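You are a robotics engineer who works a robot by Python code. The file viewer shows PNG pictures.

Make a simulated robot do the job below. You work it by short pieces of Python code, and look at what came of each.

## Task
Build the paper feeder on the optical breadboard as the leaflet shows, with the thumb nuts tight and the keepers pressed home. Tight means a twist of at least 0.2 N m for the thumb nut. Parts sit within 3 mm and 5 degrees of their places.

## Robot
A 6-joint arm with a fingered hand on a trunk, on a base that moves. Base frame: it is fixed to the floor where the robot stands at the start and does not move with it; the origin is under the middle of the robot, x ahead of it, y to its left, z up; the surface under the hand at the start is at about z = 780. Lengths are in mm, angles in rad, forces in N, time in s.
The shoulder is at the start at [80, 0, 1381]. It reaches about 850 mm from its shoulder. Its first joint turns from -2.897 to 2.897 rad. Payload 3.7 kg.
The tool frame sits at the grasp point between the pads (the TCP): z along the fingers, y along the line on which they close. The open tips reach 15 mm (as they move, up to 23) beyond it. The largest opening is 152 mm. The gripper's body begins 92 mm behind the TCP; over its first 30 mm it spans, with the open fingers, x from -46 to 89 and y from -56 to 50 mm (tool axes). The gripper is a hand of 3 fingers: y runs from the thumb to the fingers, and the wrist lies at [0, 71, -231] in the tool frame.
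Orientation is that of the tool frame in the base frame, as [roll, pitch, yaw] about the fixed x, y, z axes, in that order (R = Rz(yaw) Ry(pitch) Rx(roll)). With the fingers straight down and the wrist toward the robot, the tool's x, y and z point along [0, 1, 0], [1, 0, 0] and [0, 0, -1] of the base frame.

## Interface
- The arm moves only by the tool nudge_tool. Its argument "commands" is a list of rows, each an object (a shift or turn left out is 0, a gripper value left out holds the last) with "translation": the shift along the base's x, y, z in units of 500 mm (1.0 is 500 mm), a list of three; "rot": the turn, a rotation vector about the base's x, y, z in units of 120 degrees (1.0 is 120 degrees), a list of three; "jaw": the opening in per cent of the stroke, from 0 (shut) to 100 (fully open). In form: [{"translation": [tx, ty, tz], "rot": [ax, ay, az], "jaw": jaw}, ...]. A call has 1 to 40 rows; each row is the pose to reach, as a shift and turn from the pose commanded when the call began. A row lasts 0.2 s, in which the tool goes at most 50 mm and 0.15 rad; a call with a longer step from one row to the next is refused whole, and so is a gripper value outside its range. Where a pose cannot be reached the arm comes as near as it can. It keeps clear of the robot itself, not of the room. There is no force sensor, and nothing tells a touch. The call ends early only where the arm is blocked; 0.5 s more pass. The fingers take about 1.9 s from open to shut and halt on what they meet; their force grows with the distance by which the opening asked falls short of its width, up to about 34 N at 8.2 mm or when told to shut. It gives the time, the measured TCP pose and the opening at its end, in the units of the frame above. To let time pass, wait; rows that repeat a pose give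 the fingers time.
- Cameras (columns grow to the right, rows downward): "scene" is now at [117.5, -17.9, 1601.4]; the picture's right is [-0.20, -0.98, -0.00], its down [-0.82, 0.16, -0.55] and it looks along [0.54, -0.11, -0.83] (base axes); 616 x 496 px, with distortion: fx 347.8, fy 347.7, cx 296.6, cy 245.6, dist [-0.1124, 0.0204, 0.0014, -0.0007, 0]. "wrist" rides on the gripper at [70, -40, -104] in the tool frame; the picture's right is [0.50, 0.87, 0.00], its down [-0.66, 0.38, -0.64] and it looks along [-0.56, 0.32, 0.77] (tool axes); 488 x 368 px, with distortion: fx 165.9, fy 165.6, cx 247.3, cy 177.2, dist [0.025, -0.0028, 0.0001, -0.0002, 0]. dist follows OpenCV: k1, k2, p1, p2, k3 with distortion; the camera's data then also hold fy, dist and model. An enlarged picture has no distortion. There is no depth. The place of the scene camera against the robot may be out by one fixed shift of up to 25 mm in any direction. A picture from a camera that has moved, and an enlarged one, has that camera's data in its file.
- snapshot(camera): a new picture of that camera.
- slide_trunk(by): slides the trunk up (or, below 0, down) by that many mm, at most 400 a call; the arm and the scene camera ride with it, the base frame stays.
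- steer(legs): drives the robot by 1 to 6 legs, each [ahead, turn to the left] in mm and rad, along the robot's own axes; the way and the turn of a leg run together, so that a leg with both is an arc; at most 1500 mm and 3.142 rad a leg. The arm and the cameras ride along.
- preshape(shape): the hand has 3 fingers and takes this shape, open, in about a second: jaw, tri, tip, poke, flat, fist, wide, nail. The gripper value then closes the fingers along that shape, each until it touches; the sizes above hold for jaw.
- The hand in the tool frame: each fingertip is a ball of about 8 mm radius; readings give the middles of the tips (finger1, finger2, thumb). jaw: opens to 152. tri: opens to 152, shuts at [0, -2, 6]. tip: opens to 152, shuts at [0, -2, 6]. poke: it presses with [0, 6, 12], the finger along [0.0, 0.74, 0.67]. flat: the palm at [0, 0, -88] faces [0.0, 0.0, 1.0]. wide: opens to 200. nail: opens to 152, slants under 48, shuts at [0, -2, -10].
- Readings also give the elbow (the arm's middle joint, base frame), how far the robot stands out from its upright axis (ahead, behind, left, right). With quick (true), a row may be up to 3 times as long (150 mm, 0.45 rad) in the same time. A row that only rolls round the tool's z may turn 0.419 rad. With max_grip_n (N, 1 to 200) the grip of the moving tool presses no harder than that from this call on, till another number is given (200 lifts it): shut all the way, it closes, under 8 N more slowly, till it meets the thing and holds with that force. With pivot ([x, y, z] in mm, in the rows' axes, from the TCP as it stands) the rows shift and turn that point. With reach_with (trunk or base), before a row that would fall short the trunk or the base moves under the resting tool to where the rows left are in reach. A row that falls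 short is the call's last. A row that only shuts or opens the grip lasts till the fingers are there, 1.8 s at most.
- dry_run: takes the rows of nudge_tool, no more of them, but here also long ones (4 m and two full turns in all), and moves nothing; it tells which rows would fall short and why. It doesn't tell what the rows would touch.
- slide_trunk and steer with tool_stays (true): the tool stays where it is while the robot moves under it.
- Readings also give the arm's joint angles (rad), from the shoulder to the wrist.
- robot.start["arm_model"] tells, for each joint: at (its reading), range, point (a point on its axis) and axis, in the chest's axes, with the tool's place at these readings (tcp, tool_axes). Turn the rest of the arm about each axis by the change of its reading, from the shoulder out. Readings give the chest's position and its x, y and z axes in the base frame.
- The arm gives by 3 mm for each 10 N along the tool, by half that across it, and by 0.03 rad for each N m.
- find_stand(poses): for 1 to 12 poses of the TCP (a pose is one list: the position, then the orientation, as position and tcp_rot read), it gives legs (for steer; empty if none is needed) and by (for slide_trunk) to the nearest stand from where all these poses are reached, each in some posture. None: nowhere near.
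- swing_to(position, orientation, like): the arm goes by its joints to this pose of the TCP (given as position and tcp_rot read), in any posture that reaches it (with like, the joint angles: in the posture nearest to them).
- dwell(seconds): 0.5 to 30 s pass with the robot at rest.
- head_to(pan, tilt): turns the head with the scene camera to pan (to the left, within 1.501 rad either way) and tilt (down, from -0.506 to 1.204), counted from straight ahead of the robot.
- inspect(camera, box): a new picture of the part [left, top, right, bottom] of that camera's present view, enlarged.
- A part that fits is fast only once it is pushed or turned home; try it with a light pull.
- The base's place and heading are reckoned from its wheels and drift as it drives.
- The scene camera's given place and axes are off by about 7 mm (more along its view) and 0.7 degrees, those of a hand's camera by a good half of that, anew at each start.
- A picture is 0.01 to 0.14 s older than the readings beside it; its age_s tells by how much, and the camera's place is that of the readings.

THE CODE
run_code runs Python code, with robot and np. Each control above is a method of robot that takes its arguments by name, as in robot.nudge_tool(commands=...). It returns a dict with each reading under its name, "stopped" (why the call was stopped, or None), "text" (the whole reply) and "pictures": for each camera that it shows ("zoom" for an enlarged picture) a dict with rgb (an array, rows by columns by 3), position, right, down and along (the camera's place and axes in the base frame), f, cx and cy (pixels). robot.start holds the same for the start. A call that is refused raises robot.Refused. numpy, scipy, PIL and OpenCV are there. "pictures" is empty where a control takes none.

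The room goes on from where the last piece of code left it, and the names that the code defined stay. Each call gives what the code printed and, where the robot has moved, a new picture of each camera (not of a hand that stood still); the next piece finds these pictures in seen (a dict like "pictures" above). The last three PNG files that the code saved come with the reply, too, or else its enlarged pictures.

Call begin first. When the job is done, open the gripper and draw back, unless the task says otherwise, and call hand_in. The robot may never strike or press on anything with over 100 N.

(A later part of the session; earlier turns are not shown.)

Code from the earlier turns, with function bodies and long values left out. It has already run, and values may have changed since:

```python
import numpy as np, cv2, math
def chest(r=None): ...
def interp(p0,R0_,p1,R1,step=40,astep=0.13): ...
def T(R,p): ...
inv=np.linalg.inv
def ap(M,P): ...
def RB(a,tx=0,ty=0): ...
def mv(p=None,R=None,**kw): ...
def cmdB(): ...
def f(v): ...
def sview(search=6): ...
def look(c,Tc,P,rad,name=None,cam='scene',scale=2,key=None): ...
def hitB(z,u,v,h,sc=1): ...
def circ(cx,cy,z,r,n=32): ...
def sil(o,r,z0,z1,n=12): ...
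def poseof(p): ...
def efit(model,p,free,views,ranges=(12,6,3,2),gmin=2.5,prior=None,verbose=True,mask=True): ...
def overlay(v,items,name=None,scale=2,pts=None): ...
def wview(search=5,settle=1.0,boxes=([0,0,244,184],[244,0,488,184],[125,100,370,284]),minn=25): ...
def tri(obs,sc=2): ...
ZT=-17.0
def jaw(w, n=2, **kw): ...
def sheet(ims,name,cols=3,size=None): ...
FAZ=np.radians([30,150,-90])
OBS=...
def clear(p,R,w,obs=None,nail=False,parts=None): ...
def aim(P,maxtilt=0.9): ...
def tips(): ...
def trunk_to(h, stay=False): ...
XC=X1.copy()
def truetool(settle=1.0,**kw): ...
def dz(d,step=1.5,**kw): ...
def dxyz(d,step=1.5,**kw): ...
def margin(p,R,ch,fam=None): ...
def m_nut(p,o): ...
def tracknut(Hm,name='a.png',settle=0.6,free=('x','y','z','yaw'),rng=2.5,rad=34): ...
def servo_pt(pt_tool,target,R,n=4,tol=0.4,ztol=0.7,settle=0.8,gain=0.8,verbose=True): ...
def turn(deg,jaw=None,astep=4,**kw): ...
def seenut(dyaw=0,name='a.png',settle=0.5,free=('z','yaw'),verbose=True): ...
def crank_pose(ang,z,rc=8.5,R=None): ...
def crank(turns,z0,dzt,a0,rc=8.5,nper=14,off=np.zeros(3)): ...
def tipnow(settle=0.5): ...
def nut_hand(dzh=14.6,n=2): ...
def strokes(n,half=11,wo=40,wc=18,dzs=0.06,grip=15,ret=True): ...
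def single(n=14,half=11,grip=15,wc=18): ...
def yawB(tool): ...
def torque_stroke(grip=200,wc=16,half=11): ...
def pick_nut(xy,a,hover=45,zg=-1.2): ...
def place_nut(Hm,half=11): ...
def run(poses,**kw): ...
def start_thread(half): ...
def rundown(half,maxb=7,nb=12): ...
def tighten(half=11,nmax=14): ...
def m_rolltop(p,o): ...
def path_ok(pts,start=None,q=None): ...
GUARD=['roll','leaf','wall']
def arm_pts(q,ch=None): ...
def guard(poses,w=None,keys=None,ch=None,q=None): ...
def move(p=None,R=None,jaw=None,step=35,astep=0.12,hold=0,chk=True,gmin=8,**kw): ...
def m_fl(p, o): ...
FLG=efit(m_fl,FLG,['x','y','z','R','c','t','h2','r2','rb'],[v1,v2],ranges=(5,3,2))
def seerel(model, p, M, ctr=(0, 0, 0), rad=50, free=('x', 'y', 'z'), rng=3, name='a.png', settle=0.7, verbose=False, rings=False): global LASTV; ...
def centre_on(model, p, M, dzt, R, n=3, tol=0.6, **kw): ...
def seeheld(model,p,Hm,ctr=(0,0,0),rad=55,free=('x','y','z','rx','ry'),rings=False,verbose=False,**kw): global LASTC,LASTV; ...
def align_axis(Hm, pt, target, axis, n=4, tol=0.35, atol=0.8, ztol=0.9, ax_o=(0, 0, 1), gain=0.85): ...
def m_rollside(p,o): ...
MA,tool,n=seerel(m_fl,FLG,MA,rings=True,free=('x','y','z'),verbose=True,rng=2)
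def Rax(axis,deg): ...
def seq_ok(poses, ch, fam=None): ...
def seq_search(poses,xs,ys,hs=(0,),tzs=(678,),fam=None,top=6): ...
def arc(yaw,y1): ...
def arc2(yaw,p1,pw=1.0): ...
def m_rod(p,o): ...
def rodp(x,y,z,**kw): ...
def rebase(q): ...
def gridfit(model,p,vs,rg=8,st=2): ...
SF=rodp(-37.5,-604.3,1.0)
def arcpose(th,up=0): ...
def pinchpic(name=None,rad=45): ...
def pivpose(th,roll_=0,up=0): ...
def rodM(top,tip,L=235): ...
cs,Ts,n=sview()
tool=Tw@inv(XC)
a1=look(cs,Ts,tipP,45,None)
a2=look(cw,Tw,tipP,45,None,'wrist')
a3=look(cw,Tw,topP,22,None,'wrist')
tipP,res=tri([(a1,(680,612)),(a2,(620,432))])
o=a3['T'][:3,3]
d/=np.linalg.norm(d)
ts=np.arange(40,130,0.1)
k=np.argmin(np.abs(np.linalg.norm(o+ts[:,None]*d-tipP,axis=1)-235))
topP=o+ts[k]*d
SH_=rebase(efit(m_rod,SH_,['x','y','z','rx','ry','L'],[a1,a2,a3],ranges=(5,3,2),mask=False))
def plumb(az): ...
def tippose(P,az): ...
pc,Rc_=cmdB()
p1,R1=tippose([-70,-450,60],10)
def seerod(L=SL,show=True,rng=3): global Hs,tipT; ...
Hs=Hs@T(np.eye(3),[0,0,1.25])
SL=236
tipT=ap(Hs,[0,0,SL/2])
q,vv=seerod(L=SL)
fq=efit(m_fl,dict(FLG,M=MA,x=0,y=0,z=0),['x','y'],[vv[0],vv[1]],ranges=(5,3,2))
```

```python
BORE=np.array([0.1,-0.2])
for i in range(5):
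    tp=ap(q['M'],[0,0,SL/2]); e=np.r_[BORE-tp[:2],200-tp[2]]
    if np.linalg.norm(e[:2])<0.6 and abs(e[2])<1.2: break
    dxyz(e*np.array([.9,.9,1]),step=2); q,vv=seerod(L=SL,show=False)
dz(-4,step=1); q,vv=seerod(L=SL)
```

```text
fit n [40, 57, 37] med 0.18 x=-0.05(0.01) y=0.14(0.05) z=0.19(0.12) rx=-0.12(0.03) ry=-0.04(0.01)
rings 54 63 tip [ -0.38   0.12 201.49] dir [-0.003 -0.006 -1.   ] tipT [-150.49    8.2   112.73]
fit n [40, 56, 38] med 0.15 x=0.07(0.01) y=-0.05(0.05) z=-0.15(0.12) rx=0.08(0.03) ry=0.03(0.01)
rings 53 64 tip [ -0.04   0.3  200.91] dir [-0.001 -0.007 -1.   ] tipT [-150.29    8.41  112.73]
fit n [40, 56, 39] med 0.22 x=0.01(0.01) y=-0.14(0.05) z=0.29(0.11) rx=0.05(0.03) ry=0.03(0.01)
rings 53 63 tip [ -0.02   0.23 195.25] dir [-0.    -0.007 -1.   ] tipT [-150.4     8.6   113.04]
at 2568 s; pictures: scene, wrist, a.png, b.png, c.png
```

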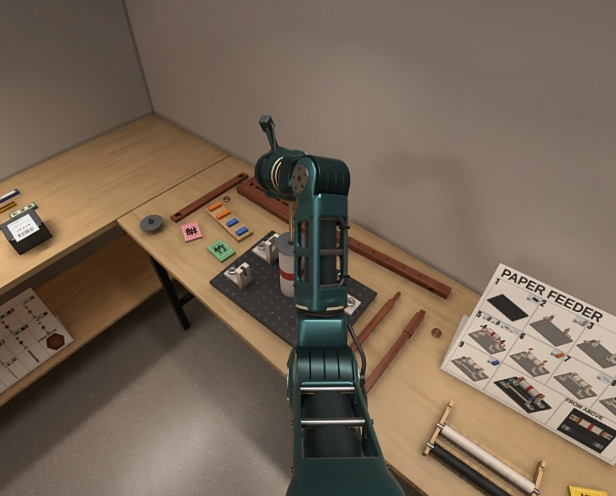

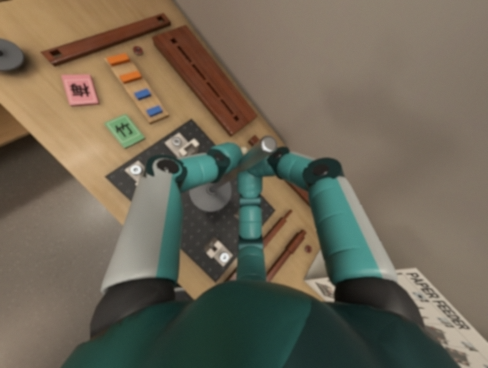

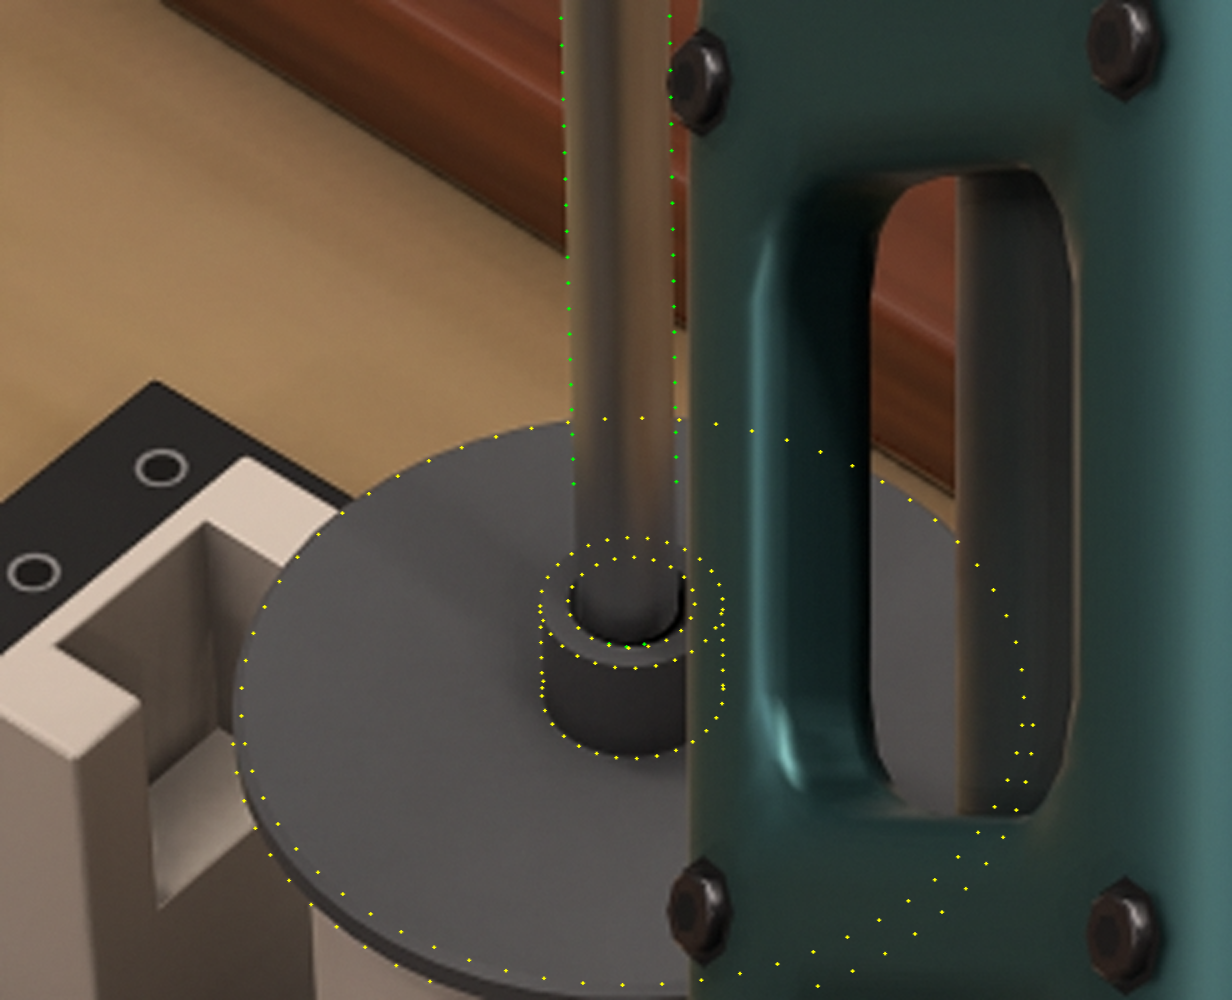

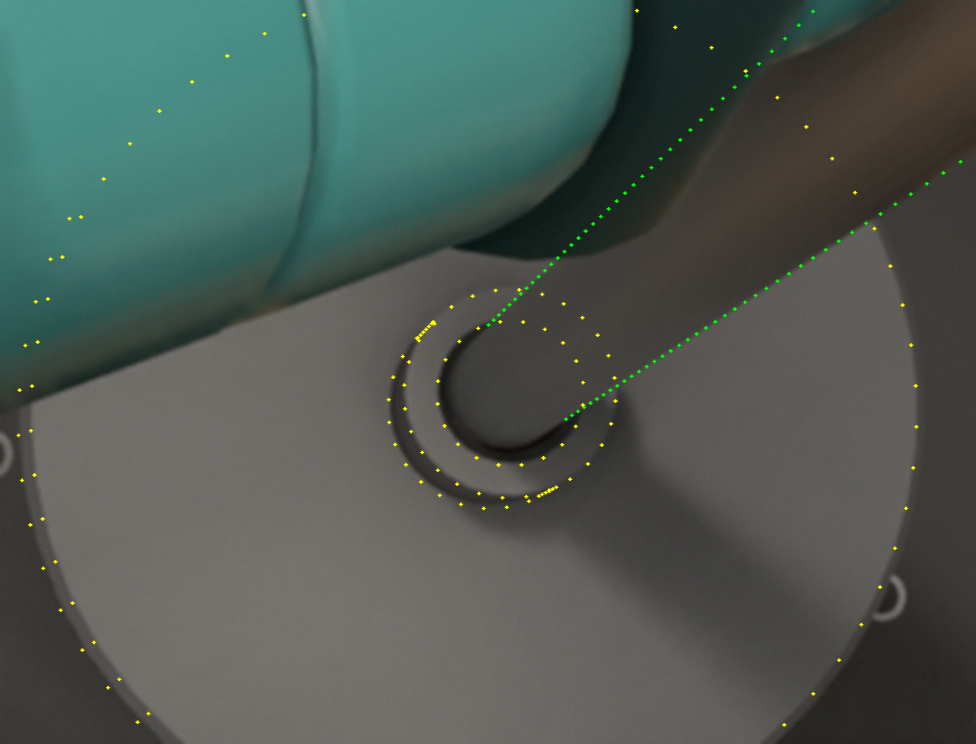

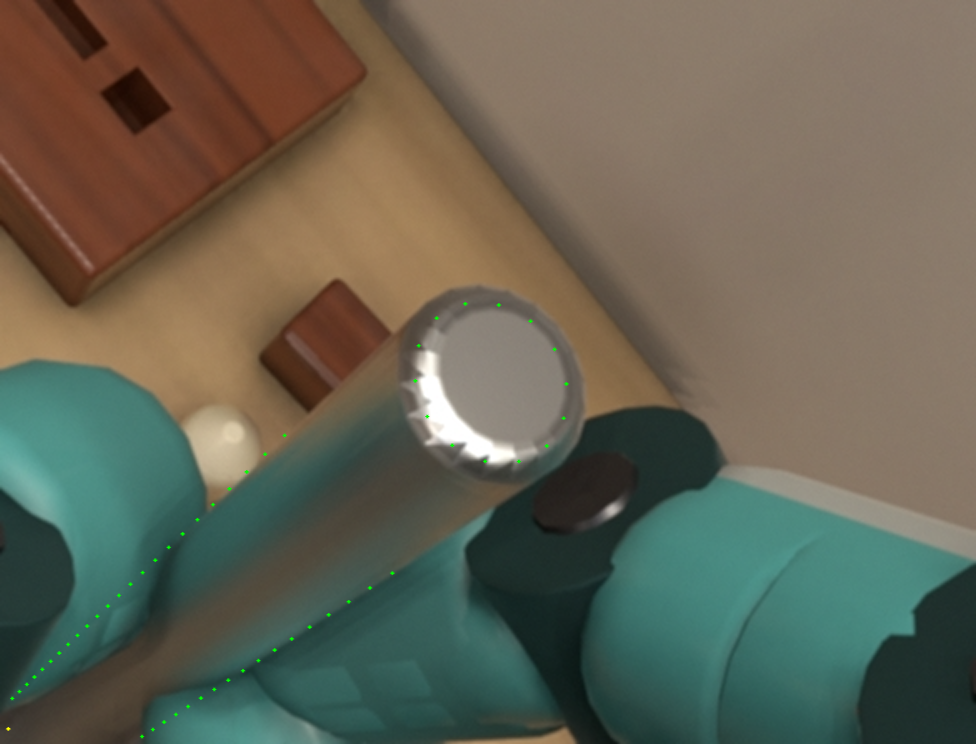

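```python
pinT=ap(Hs,[0,0,SL/2-188])
def feed(d,step=3):
    tool,k=truetool(0.5); e=BORE-ap(tool,pinT)[:2]
    dxyz([0.7*e[0],0.7*e[1],d],step=step)
    cw,Tw,n=wview(settle=0.6); tool=Tw@inv(XC)
    a3=look(cw,Tw,ap(tool@Hs,[0,0,-SL/2]),22,None,'wrist'); a2=look(cw,Tw,[0,0,190],45,None,'wrist')
    fq=efit(m_fl,dict(FLG,M=MA,x=0,y=0,z=0),['x','y'],[a2],ranges=(8,4,2),verbose=False)
    print(n,'pinch',np.round(ap(tool,pinT),1),'cmd z',round(cmdB()[0][2],1),'tool z',round(tool[2,3],1),'flange',np.round(poseof(fq)[:2,3],1),tips())
    return overlay(a2,[(m_fl,fq)],None,1),overlay(a3,[(m_rod,dict(SF,L=SL,c=1,M=tool@Hs))],None,1)
ims=[]
for d in (-6,-10,-15): ims+=feed(d,2)
sheet(ims,'a.png',2)
```

```text
54 pinch [ -0.5   0.3 378.5] cmd z 377.3 tool z 378.7 flange [-0.  -0.2] w 18.9 r [ 5.7  5.9 15.7] z [0.3 0.  5.1]
56 pinch [ -0.   -0.3 368.9] cmd z 367.3 tool z 369.2 flange [ 0.1 -0.4] w 18.9 r [ 5.7  5.9 15.7] z [0.3 0.  5.1]
55 pinch [  0.4  -0.5 353. ] cmd z 352.3 tool z 353.3 flange [ 0.1 -0.5] w 18.9 r [ 5.7  5.9 15.7] z [0.3 0.  5.1]
at 2576 s; pictures: scene, wrist, a.png
```

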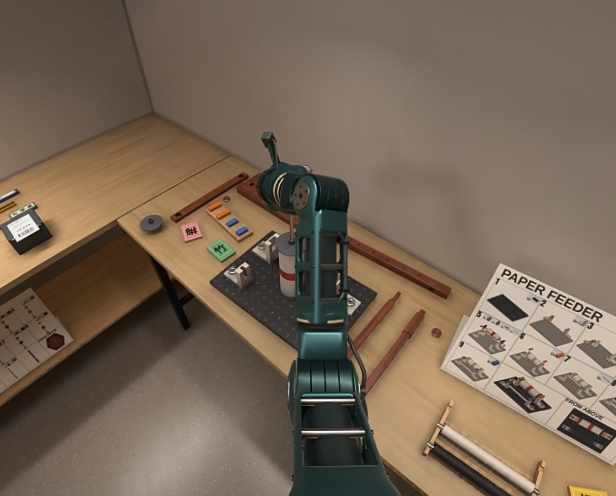

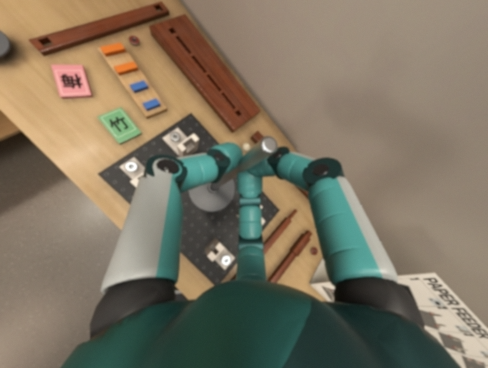

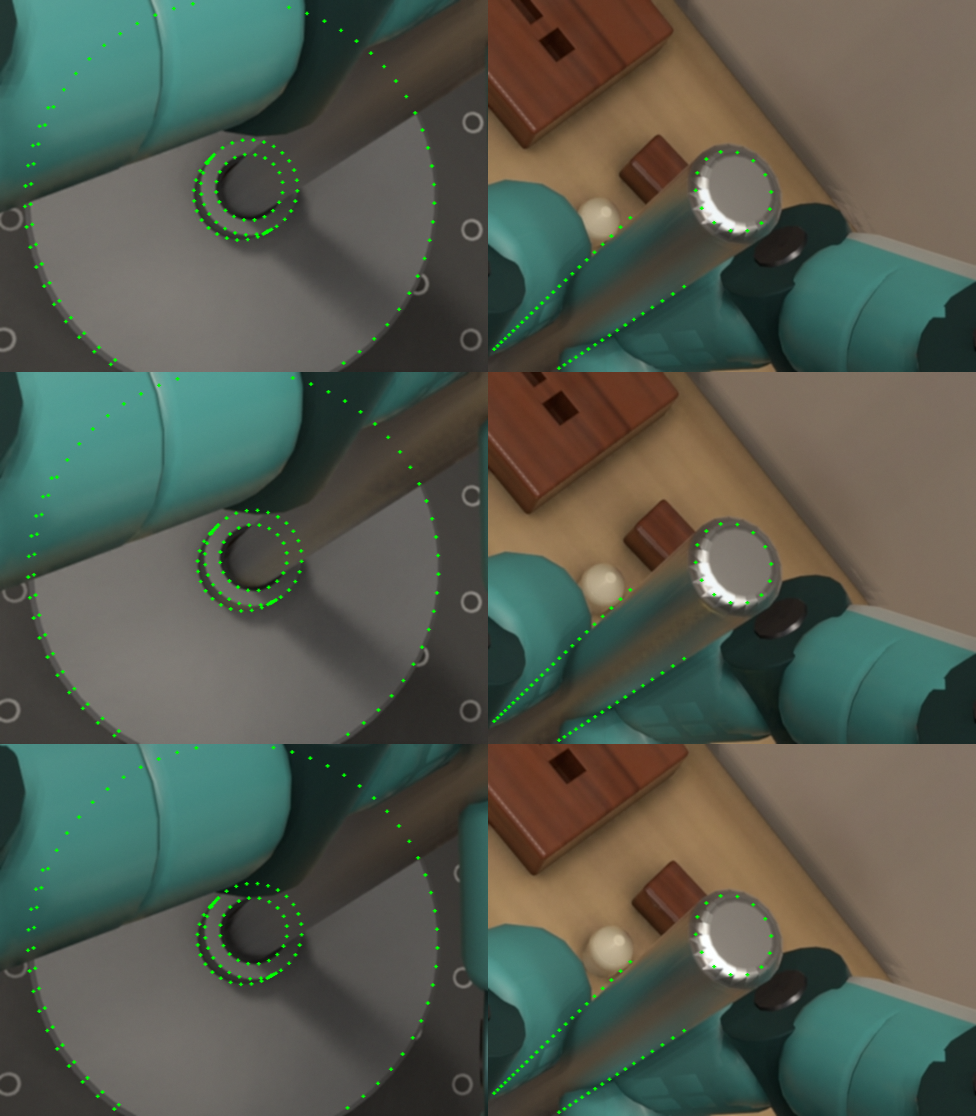

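```python
FO={'disc':('c',T(np.eye(3),[0,0,0]),40,0,185),'hub':('c',T(np.eye(3),[0,0,0]),9,185,198)}
tool,k=truetool(0.5)
for zt in (225,220,215,212,209):
    P=tool[:3,3]+np.array([0,0,zt-ap(tool,pinT)[2]]); print(zt,clear(P,tool[:3,:3],[-3,-3,16],FO),clear(P,tool[:3,:3],16,FO),clear(P,tool[:3,:3],26,FO))
ims=[]
for d in (-25,-25,-25,-25,-20): r_ims=feed(d,4); ims+=r_ims if d==-20 else []
sheet(ims,'a.png',2)
```

```text
225 {'disc': (23.0, 1), 'hub': (10.5, 1)} {'disc': (16.5, 1), 'hub': (4.9, 1)} {'disc': (12.9, 1), 'hub': (3.6, 1)}
220 {'disc': (18.1, 1), 'hub': (5.5, 1)} {'disc': (11.5, 1), 'hub': (0.7, 1)} {'disc': (7.9, 1), 'hub': (0.9, 1)}
215 {'disc': (13.1, 1), 'hub': (0.5, 1)} {'disc': (6.5, 1), 'hub': (-2.2, 1)} {'disc': (2.9, 1), 'hub': (0.3, 1)}
212 {'disc': (10.1, 1), 'hub': (-2.4, 1)} {'disc': (3.5, 1), 'hub': (-2.6, 1)} {'disc': (-0.1, 1), 'hub': (0.3, 1)}
209 {'disc': (7.2, 1), 'hub': (-5.2, 1)} {'disc': (0.5, 1), 'hub': (-2.6, 1)} {'disc': (-3.1, 1), 'hub': (0.3, 1)}
58 pinch [  0.   -0.5 327.1] cmd z 327.3 tool z 327.3 flange [ 0.  -0.6] w 18.9 r [ 5.7  5.9 15.7] z [0.3 0.  5.1]
63 pinch [  0.5  -0.2 302.6] cmd z 302.3 tool z 302.8 flange [ 0.1 -0.5] w 18.9 r [ 5.7  5.9 15.7] z [0.3 0.  5.1]
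61 pinch [  0.7  -0.7 278.1] cmd z 277.3 tool z 278.4 flange [ 0.1 -0.4] w 18.9 r [ 5.7  5.9 15.7] z [0.3 0.  5.1]
65 pinch [ -0.3   0.7 252.5] cmd z 252.3 tool z 252.7 flange [-0.   0.1] w 18.9 r [ 5.7  5.9 15.7] z [0.3 0.  5.1]
66 pinch [ -0.   -0.3 232.8] cmd z 232.3 tool z 233.0 flange [ 0.2 -0.2] w 18.9 r [ 5.7  5.9 15.7] z [0.3 0.  5.1]
at 2591 s; pictures: scene, wrist, a.png
```

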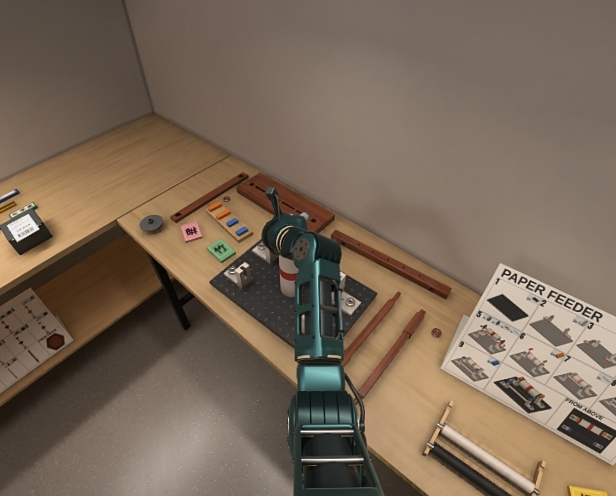

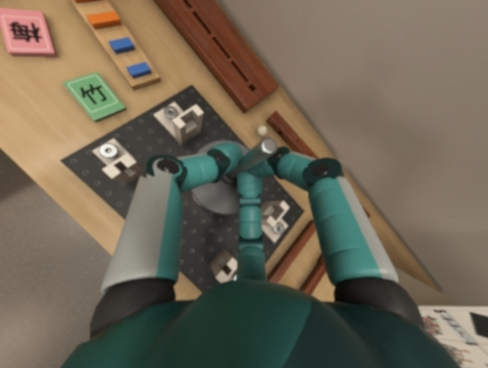

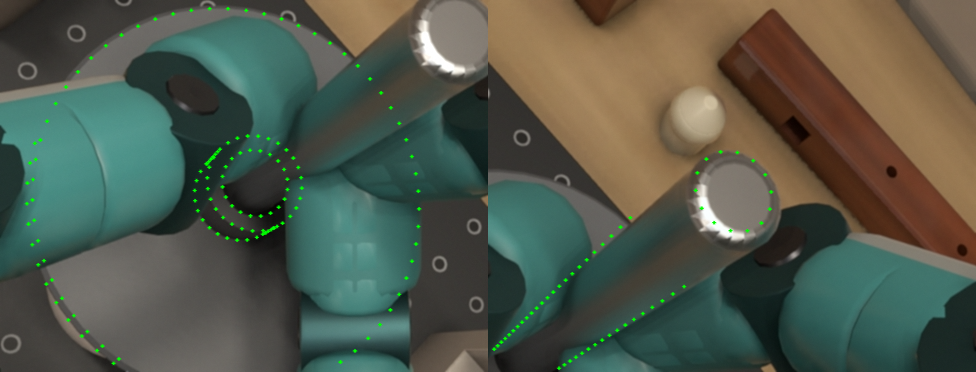

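```python
feed(-13,2)
ims=[]
def topshot():
    cw,Tw,n=wview(settle=0.5); tool=Tw@inv(XC); v=look(cw,Tw,[0,0,245],40,None,'wrist'); print(tips()); return v['rgb']
for g in (8,3,1):
    jaw(7,n=4,max_grip_n=g); ims.append(topshot())
jaw(17,n=3); ims.append(topshot())
jaw(22,n=3); ims.append(topshot())
jaw(28,n=3); ims.append(topshot())
sheet(ims,'a.png',3)
```

```text
Traceback (most recent call last):
  File "code50", line 3, in dxyz
    def dxyz(d,step=1.5,**kw): return shiftM(T(np.eye(3),d),step=step,**kw)
                                      ~~~~~~^^^^^^^^^^^^^^^^^^^^^^^^^^^^^^^
  File "code49", line 7, in shiftM
    p,R=cmdB(); M=D@T(R,p); return mv(M[:3,3],M[:3,:3],step=step,**kw)
                                   ~~^^^^^^^^^^^^^^^^^^^^^^^^^^^^^^^^^
  File "code18", line 9, in mv
    return move(None if p is None else ap(TB,p),None if R is None else TB[:3,:3]@R,**kw)
  File "code106", line 24, in move
    if wv[0]<gmin: raise RuntimeError('too close %s'%(wv,))
                   ^^^^^^^^^^^^^^^^^^^^^^^^^^^^^^^^^^^^^^^^
RuntimeError: too close (-3.4, 'roll', 1, (np.float64(4.0), np.float64(-5.0), np.float64(219.0)))
at 2591 s; pictures: scene, wrist, 4265_zoom.png, 4266_zoom.png, 4267_zoom.png
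```

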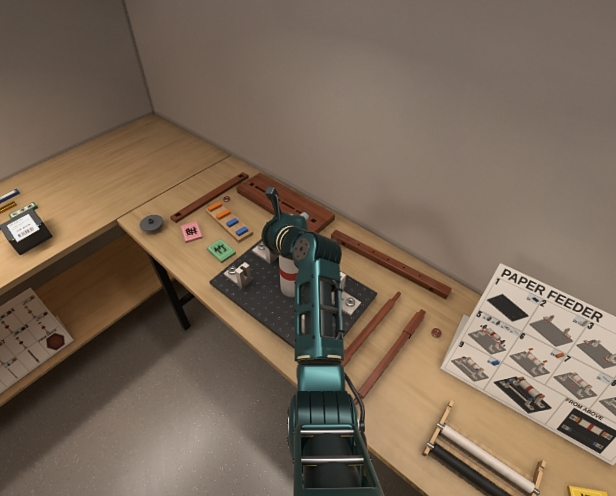

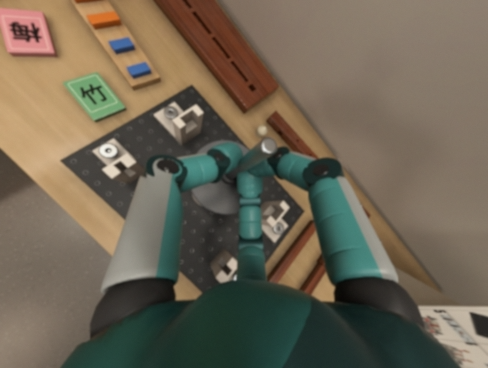

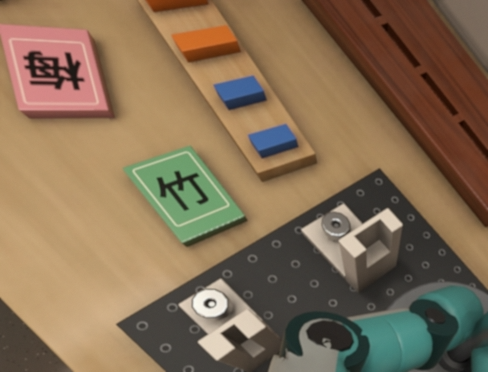

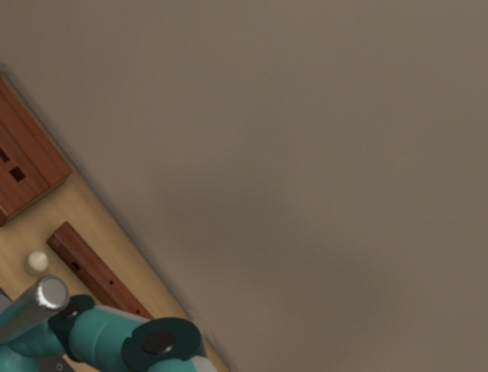

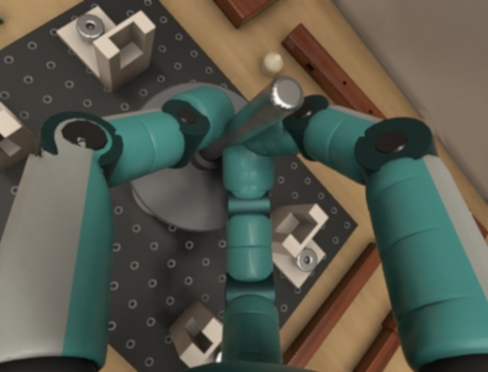

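```python
GUARD[:]=['leaf','wall']
feed(-12,2)
ims=[]
def topshot():
    cw,Tw,n=wview(settle=0.5); tool=Tw@inv(XC); v=look(cw,Tw,[0,0,245],40,None,'wrist'); print(tips()); return v['rgb']
for g in (8,3,1):
    jaw(7,n=4,max_grip_n=g); ims.append(topshot())
jaw(17,n=3); ims.append(topshot())
jaw(22,n=3); ims.append(topshot())
jaw(28,n=3); ims.append(topshot())
sheet(ims,'a.png',3)
```

```text
65 pinch [  0.2  -0.2 220.9] cmd z 220.3 tool z 221.1 flange [ 0.2 -0.3] w 18.9 r [ 5.7  5.9 15.7] z [0.3 0.  5.1]
w 16.6 r [ 7.6  8.1 16.9] z [1.3 2.4 5.8]
w 18.1 r [12.3 11.5 16.9] z [3.8 3.6 5.8]
w 15.8 r [15.  13.6 15.2] z [6.1 4.3 6.4]
w 16.7 r [16.2 16.  17.9] z [5.6 6.2 5.5]
w 20.6 r [19.5 18.1 19.1] z [6.7 5.6 6.2]
w 26.2 r [21.5 21.9 22.4] z [6.8 6.4 6.2]
at 2603 s; pictures: scene, wrist, a.png
```

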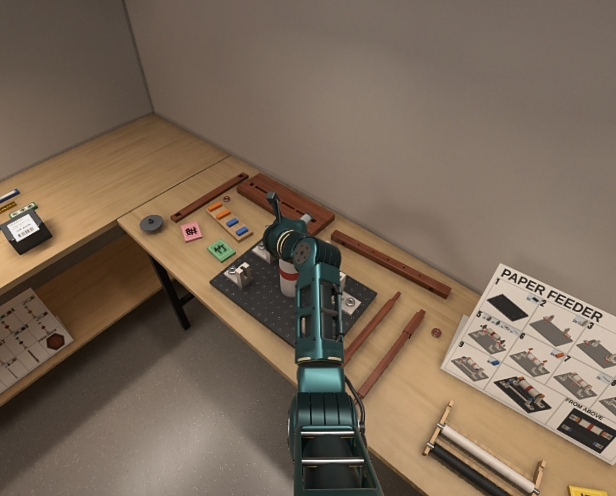

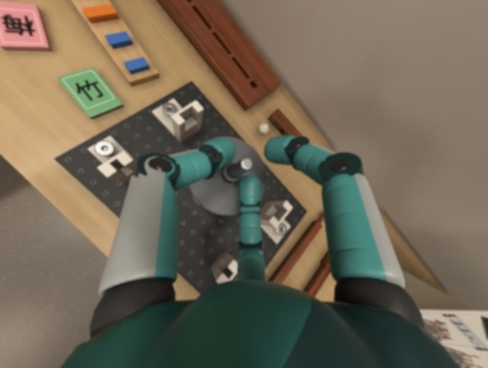

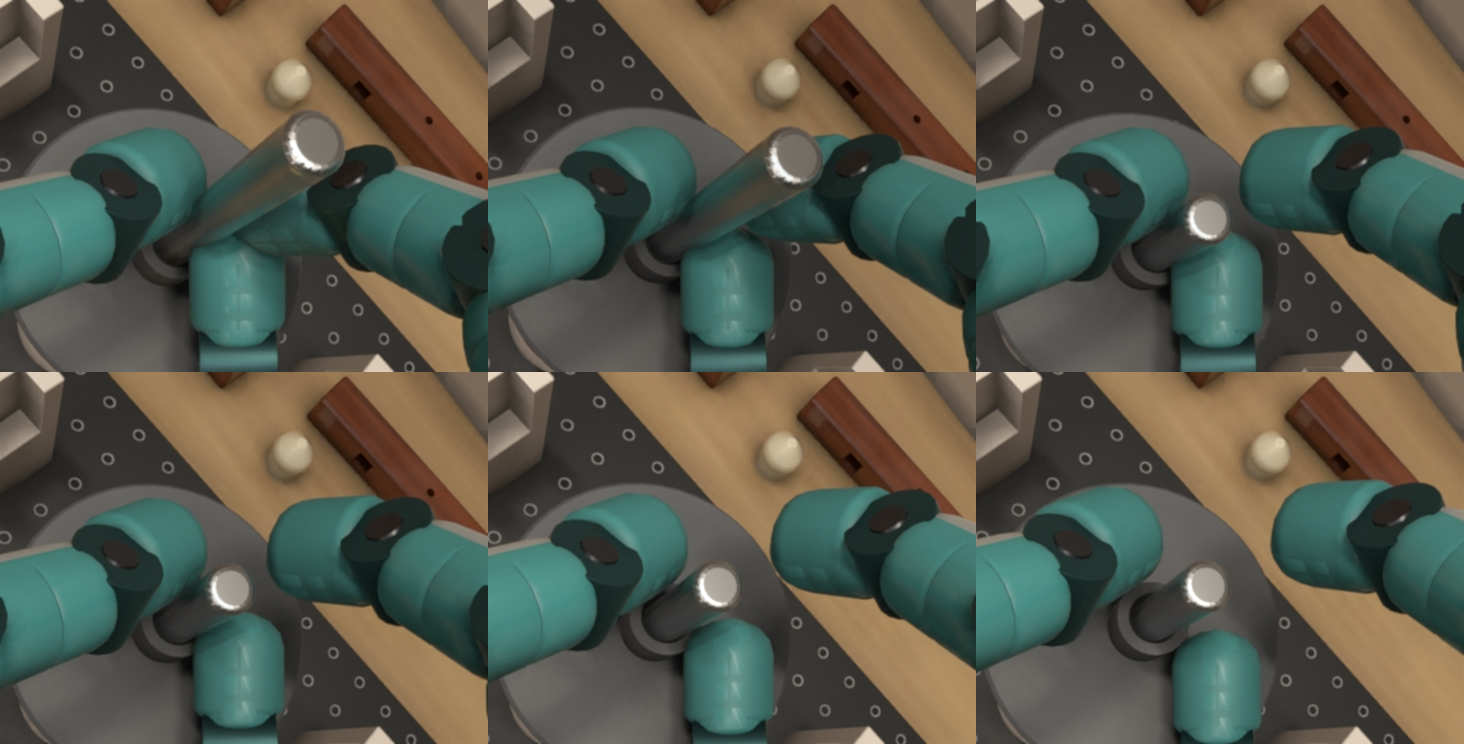

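```python
dz(6); jaw(40); dz(60,step=10)
cw,Tw,n=wview(); a2=look(cw,Tw,[0,0,215],45,None,'wrist')
OBS['roll']=('c',T(np.eye(3),[0,-0.2,0]),40,0,237); GUARD[:]=['roll','leaf','wall']
print(path_ok([([-60,-330,300],RB(-100)),([60,-385,150],RB(-110))]))
mv([-60,-330,300],RB(-100),step=30)
cs,Ts,ns=sview(); a1=look(cs,Ts,[0,0,205],55,None)
st=dict(SF,L=236,c=1,M=T(np.eye(3),[0,-0.2,118]))
def m_top(p,o):
    L=p['L']/2; return [circ(0,0,L,4,16),circ(0,0,L-1,5,16)]+sil(o,5,L-34,L-1,14),[('c',4.9,-L,L-1.05),('c',3.9,-L,L-0.05)]
st=efit(m_top,st,['x','y','z'],[a1,a2],ranges=(10,5,3,2)); print(ap(poseof(st),[0,0,118]))
fq=efit(m_fl,dict(FLG,M=MA,x=0,y=0,z=0),['x','y','z'],[a1,a2],ranges=(6,3,2)); print(poseof(fq)[:3,3])
overlay(a1,[(m_top,st),(m_fl,fq)],'a.png'); overlay(a2,[(m_top,st),(m_fl,fq)],'b.png')
mv([-100,-560,260],RB(-140),step=30)
aim([50,-300,0]); cs,Ts,ns=sview(); print(ns); vb=look(cs,Ts,[134,-388,-12],70,'c.png',key='s9_brg')
```

```text
check fail at 14 of 27 [ 552. -398. 1098.] s None prev [-0.218  0.609  0.     1.905  0.728 -1.972  2.32 ] all [array([-0.179,  0.621,  0.   ,  1.899,  0.75 , -2.019,  2.362]), array([-0.179,  0.621,  0.   ,  1.899, -2.391,  2.019, -0.78 ]), array([-0.179,  2.001,  0.   , -1.428,  1.315, -0.688,  0.734]), array([-0.179,  2.001,  0.   , -1.428, -1.827,  0.688, -2.408])]
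False
check fail at 10 of 12 [ 548. -409. 1099.] s None prev [-0.212  0.611  0.     1.905  0.731 -1.98   2.327] all [array([-0.155,  0.628,  0.   ,  1.893,  0.764, -2.045,  2.385]), array([-0.155,  0.628,  0.   ,  1.893, -2.378,  2.045, -0.757]), array([-0.155,  2.004,  0.   , -1.422,  1.264, -0.701,  0.794]), array([-0.155,  2.004,  0.   , -1.422, -1.877,  0.701, -2.347])]
Traceback (most recent call last):
  File "code155", line 5, in <module>
    mv([-60,-330,300],RB(-100),step=30)
    ~~^^^^^^^^^^^^^^^^^^^^^^^^^^^^^^^^^
  File "code18", line 9, in mv
    return move(None if p is None else ap(TB,p),None if R is None else TB[:3,:3]@R,**kw)
  File "code106", line 21, in move
    if chk and not check(ps): raise RuntimeError('unreachable')
                              ^^^^^^^^^^^^^^^^^^^^^^^^^^^^^^^^^
RuntimeError: unreachable
at 2608 s; pictures: scene, wrist, 4331_zoom.png, 4332_zoom.png, 4333_zoom.png
```

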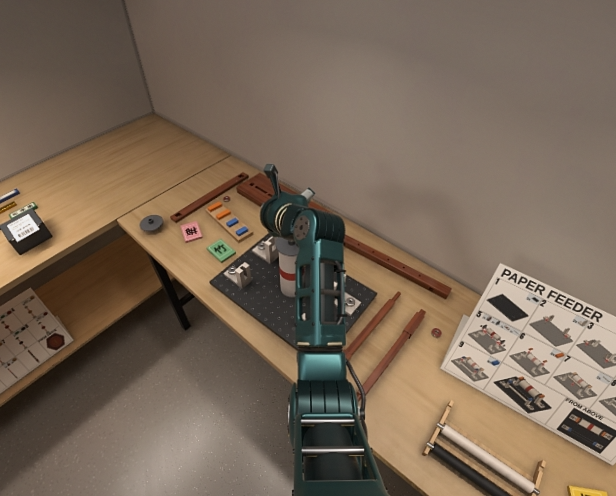

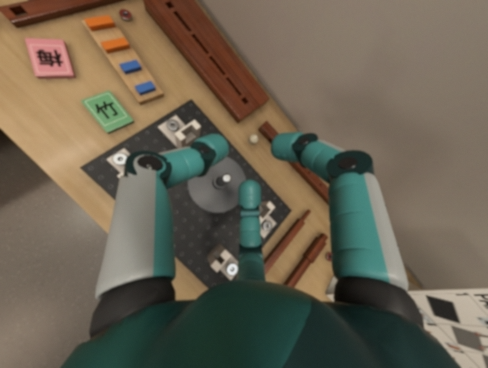

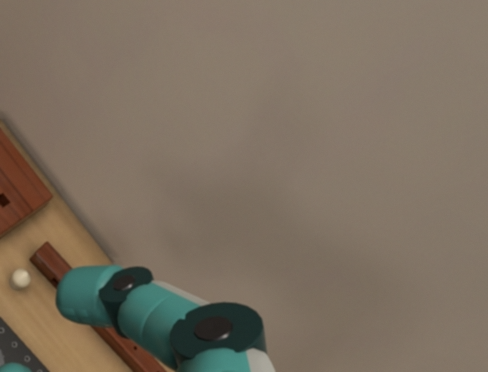

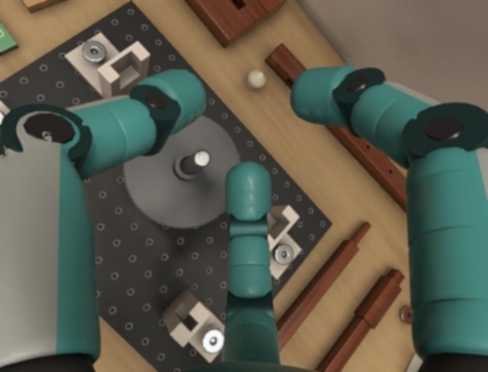

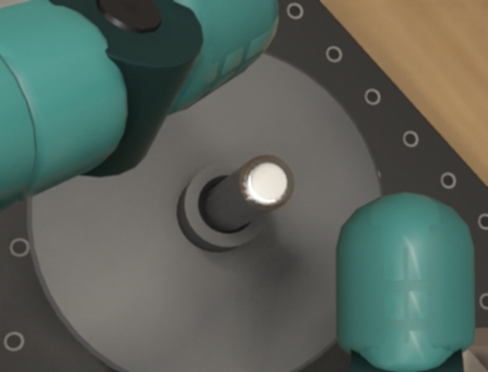

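```python
mv([-120,-400,240],RB(-130),step=30)
trunk_to(678)
mv([-120,-600,260],RB(-150),step=30)
aim([0,0,100]); cs,Ts,ns=sview(); a1=look(cs,Ts,[0,0,205],55,None)
st=dict(SF,L=236,c=1,M=T(np.eye(3),[0,-0.2,118]))
def m_top(p,o):
    L=p['L']/2; return [circ(0,0,L,4,16),circ(0,0,L-1,5,16)]+sil(o,5,L-34,L-1,14),[('c',4.9,-L,L-1.05),('c',3.9,-L,L-0.05)]
st=efit(m_top,st,['x','y','z'],[a1,a2],ranges=(10,5,3,2)); print(ap(poseof(st),[0,0,118]))
fq=efit(m_fl,dict(FLG,M=MA,x=0,y=0,z=0),['x','y','z'],[a1,a2],ranges=(6,3,2)); print(poseof(fq)[:3,3])
overlay(a1,[(m_top,st),(m_fl,fq)],'a.png'); overlay(a2,[(m_top,st),(m_fl,fq)],'b.png')
aim([50,-250,0]); cs,Ts,ns=sview(); print(ns); vb=look(cs,Ts,[134,-388,-12],80,'c.png',key='s9_brg')
```

```text
fit n [59, 32] med 0.53 x=-0.37(0.06) y=-0.85(0.04) z=-1.16(0.11)
[ -0.37   -1.047 234.837]
fit n [152, 98] med 0.18 x=-0.11(0.02) y=-0.37(0.03) z=-0.06(0.05)
[ -0.389  -0.552 184.833]
106
at 2620 s; pictures: scene, wrist, a.png, b.png, c.png
```

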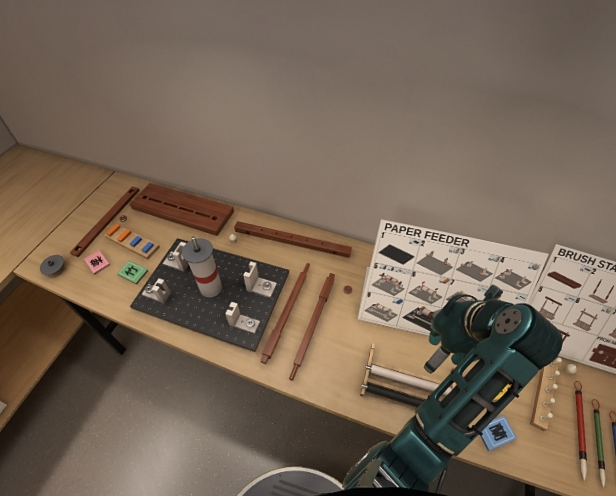

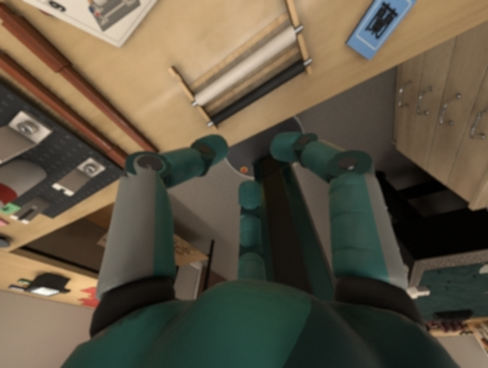

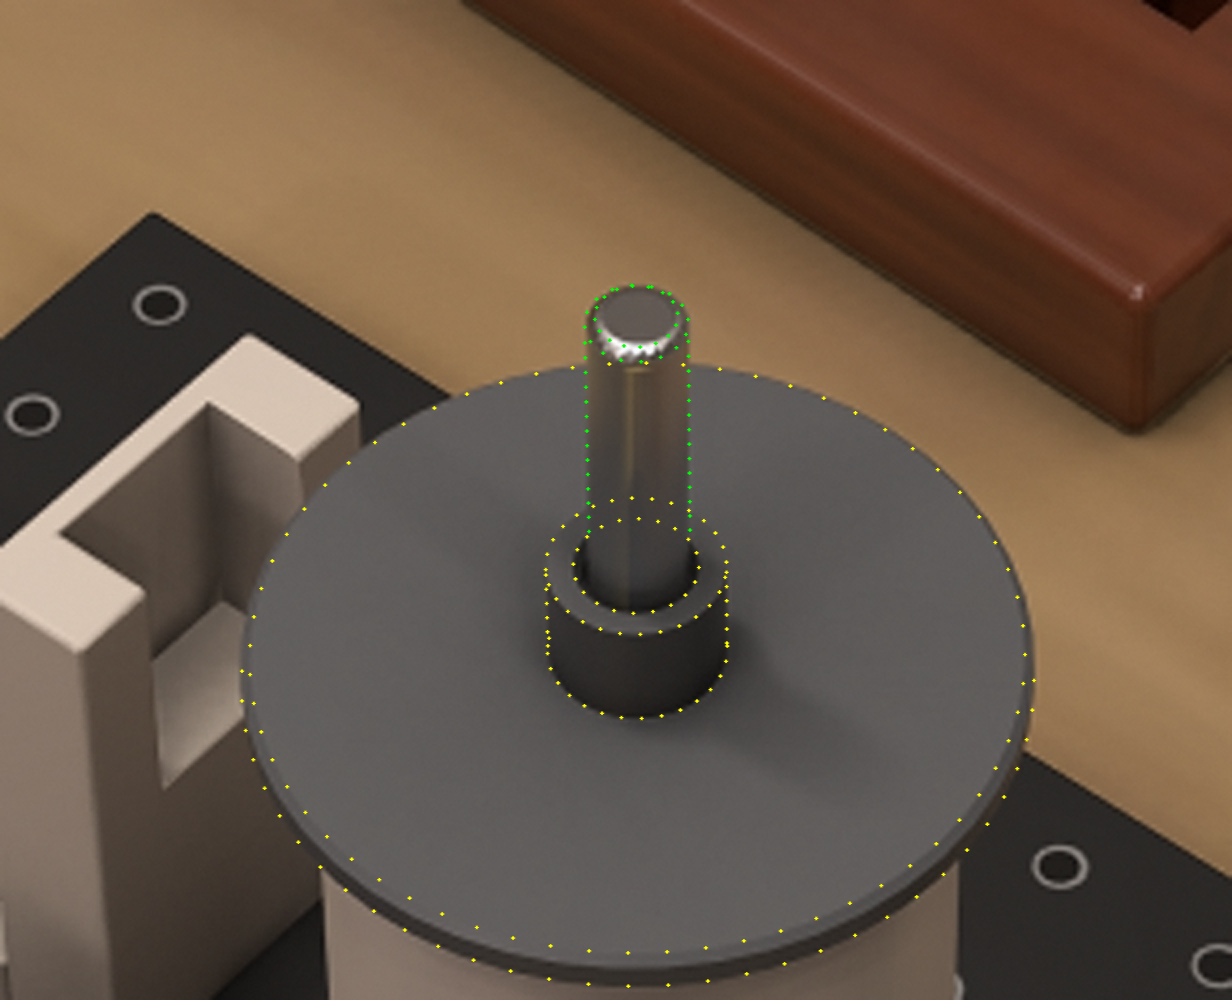

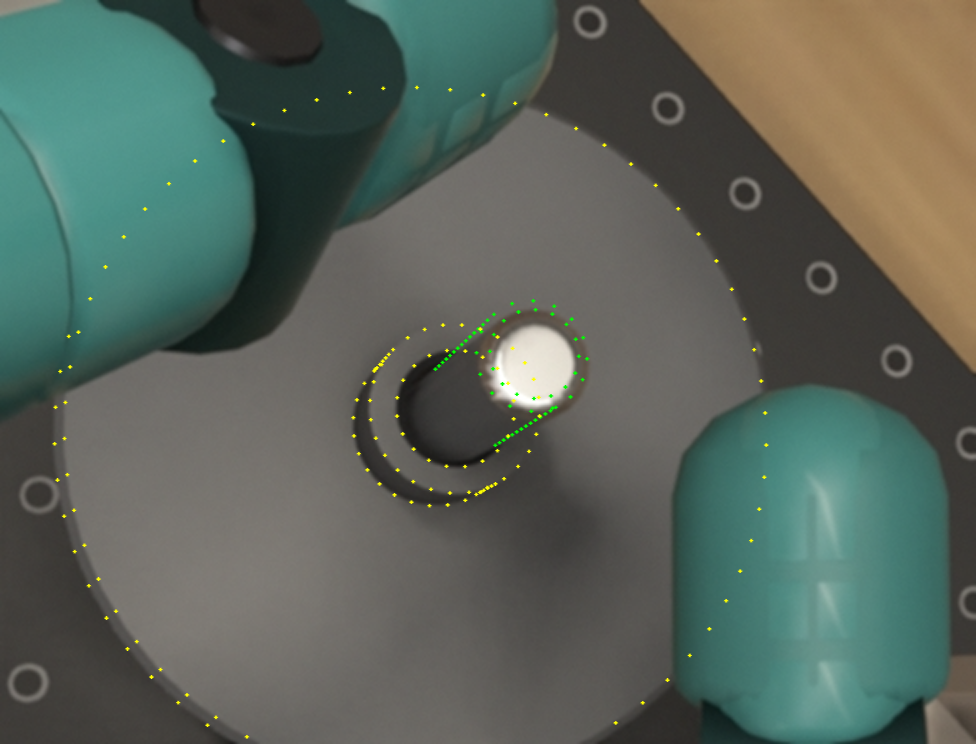

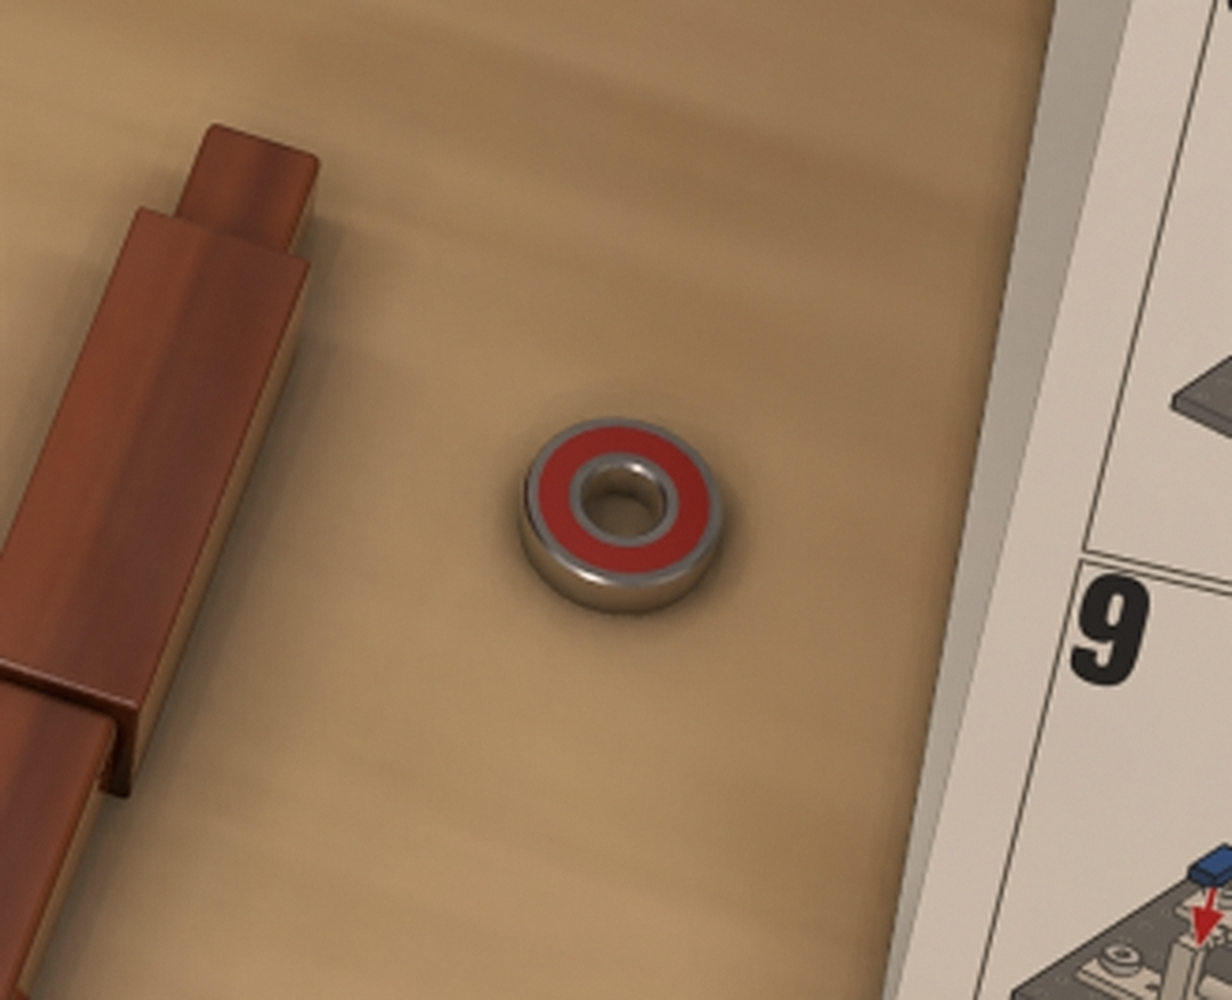

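```python
def m_brg(p,o):
    h=p['h']
    E=[circ(0,0,h,p['ro'],32),circ(0,0,h,p['ri'],24),circ(0,0,0.5,p['R'],32)]+sil(o,p['R'],0.6,h-0.6,3)
    return E,[('c',p['R']-0.1,0.55,h-0.05)]
BRG=dict(x=0,y=0,z=0,h=8,R=13,ro=11.2,ri=7.0,yaw=0,rx=0,ry=0)
P=hitB(vb,624,499,ZT+8,2); print(P)
q=efit(m_brg,dict(BRG,M=T(np.eye(3),P-np.array([0,0,8]))),['x','y','ro','ri','R','h'],[vb],ranges=(4,3,2)); Mb=poseof(q); print(Mb[:3,3]); overlay(vb,[(m_brg,q)],'a.png')
print('post',hitB(vb,308,262,ZT+20,2),hitB(vb,137,705,ZT+22,2),hitB(vb,128,797,ZT,2),'leaf base',hitB(vb,1055,5,ZT,2),hitB(vb,885,995,ZT,2))
OBS['post2']=('b',np.eye(4),(-160,-352,-17),(175,-318,7))
ob={k:OBS[k] for k in ('leaf','post2','table','FR_up')}
bx=Mb[:2,3]
for a in (-150,180,150,120):
  for k in (0,1,2):
    az=(a+(60,-60,180)[k])
    for tl in (18,25):
        R=Rax([-np.sin(np.radians(az)),np.cos(np.radians(az)),0],tl)@RB(a); r_=20; tp=np.array([r_*np.cos(FAZ[k]),r_*np.sin(FAZ[k]),6])
        p=np.r_[bx,ZT+8+6.2]-R@tp; cl=clear(p,R,24,ob)
        if cl['leaf'][0]>8: print(a,k,az%360,tl,cl)
```

```text
[ 133.326 -387.806   -9.   ]
fit n [80] med 0.07 x=-0.41(0.13) y=0.06(0.03) ro=11.12(0.03) ri=7.13(0.03) R=12.76(0.09) h=8.61(0.20)
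[ 132.913 -387.742  -17.   ]
post [ 147.714 -340.41     3.   ] [  75.172 -337.262    5.   ] [  74.6   -337.807  -17.   ] leaf base [ 234.877 -425.236  -17.   ] [  78.059 -435.607  -17.   ]
-150 2 30 25 {'leaf': (13.8, 3), 'post2': (10.4, 2), 'table': (5.7, 2), 'FR_up': (214.3, 3)}
120 1 60 25 {'leaf': (8.4, 4), 'post2': (2.1, 1), 'table': (5.7, 1), 'FR_up': (144.2, 3)}
at 2620 s; pictures: a.png
```

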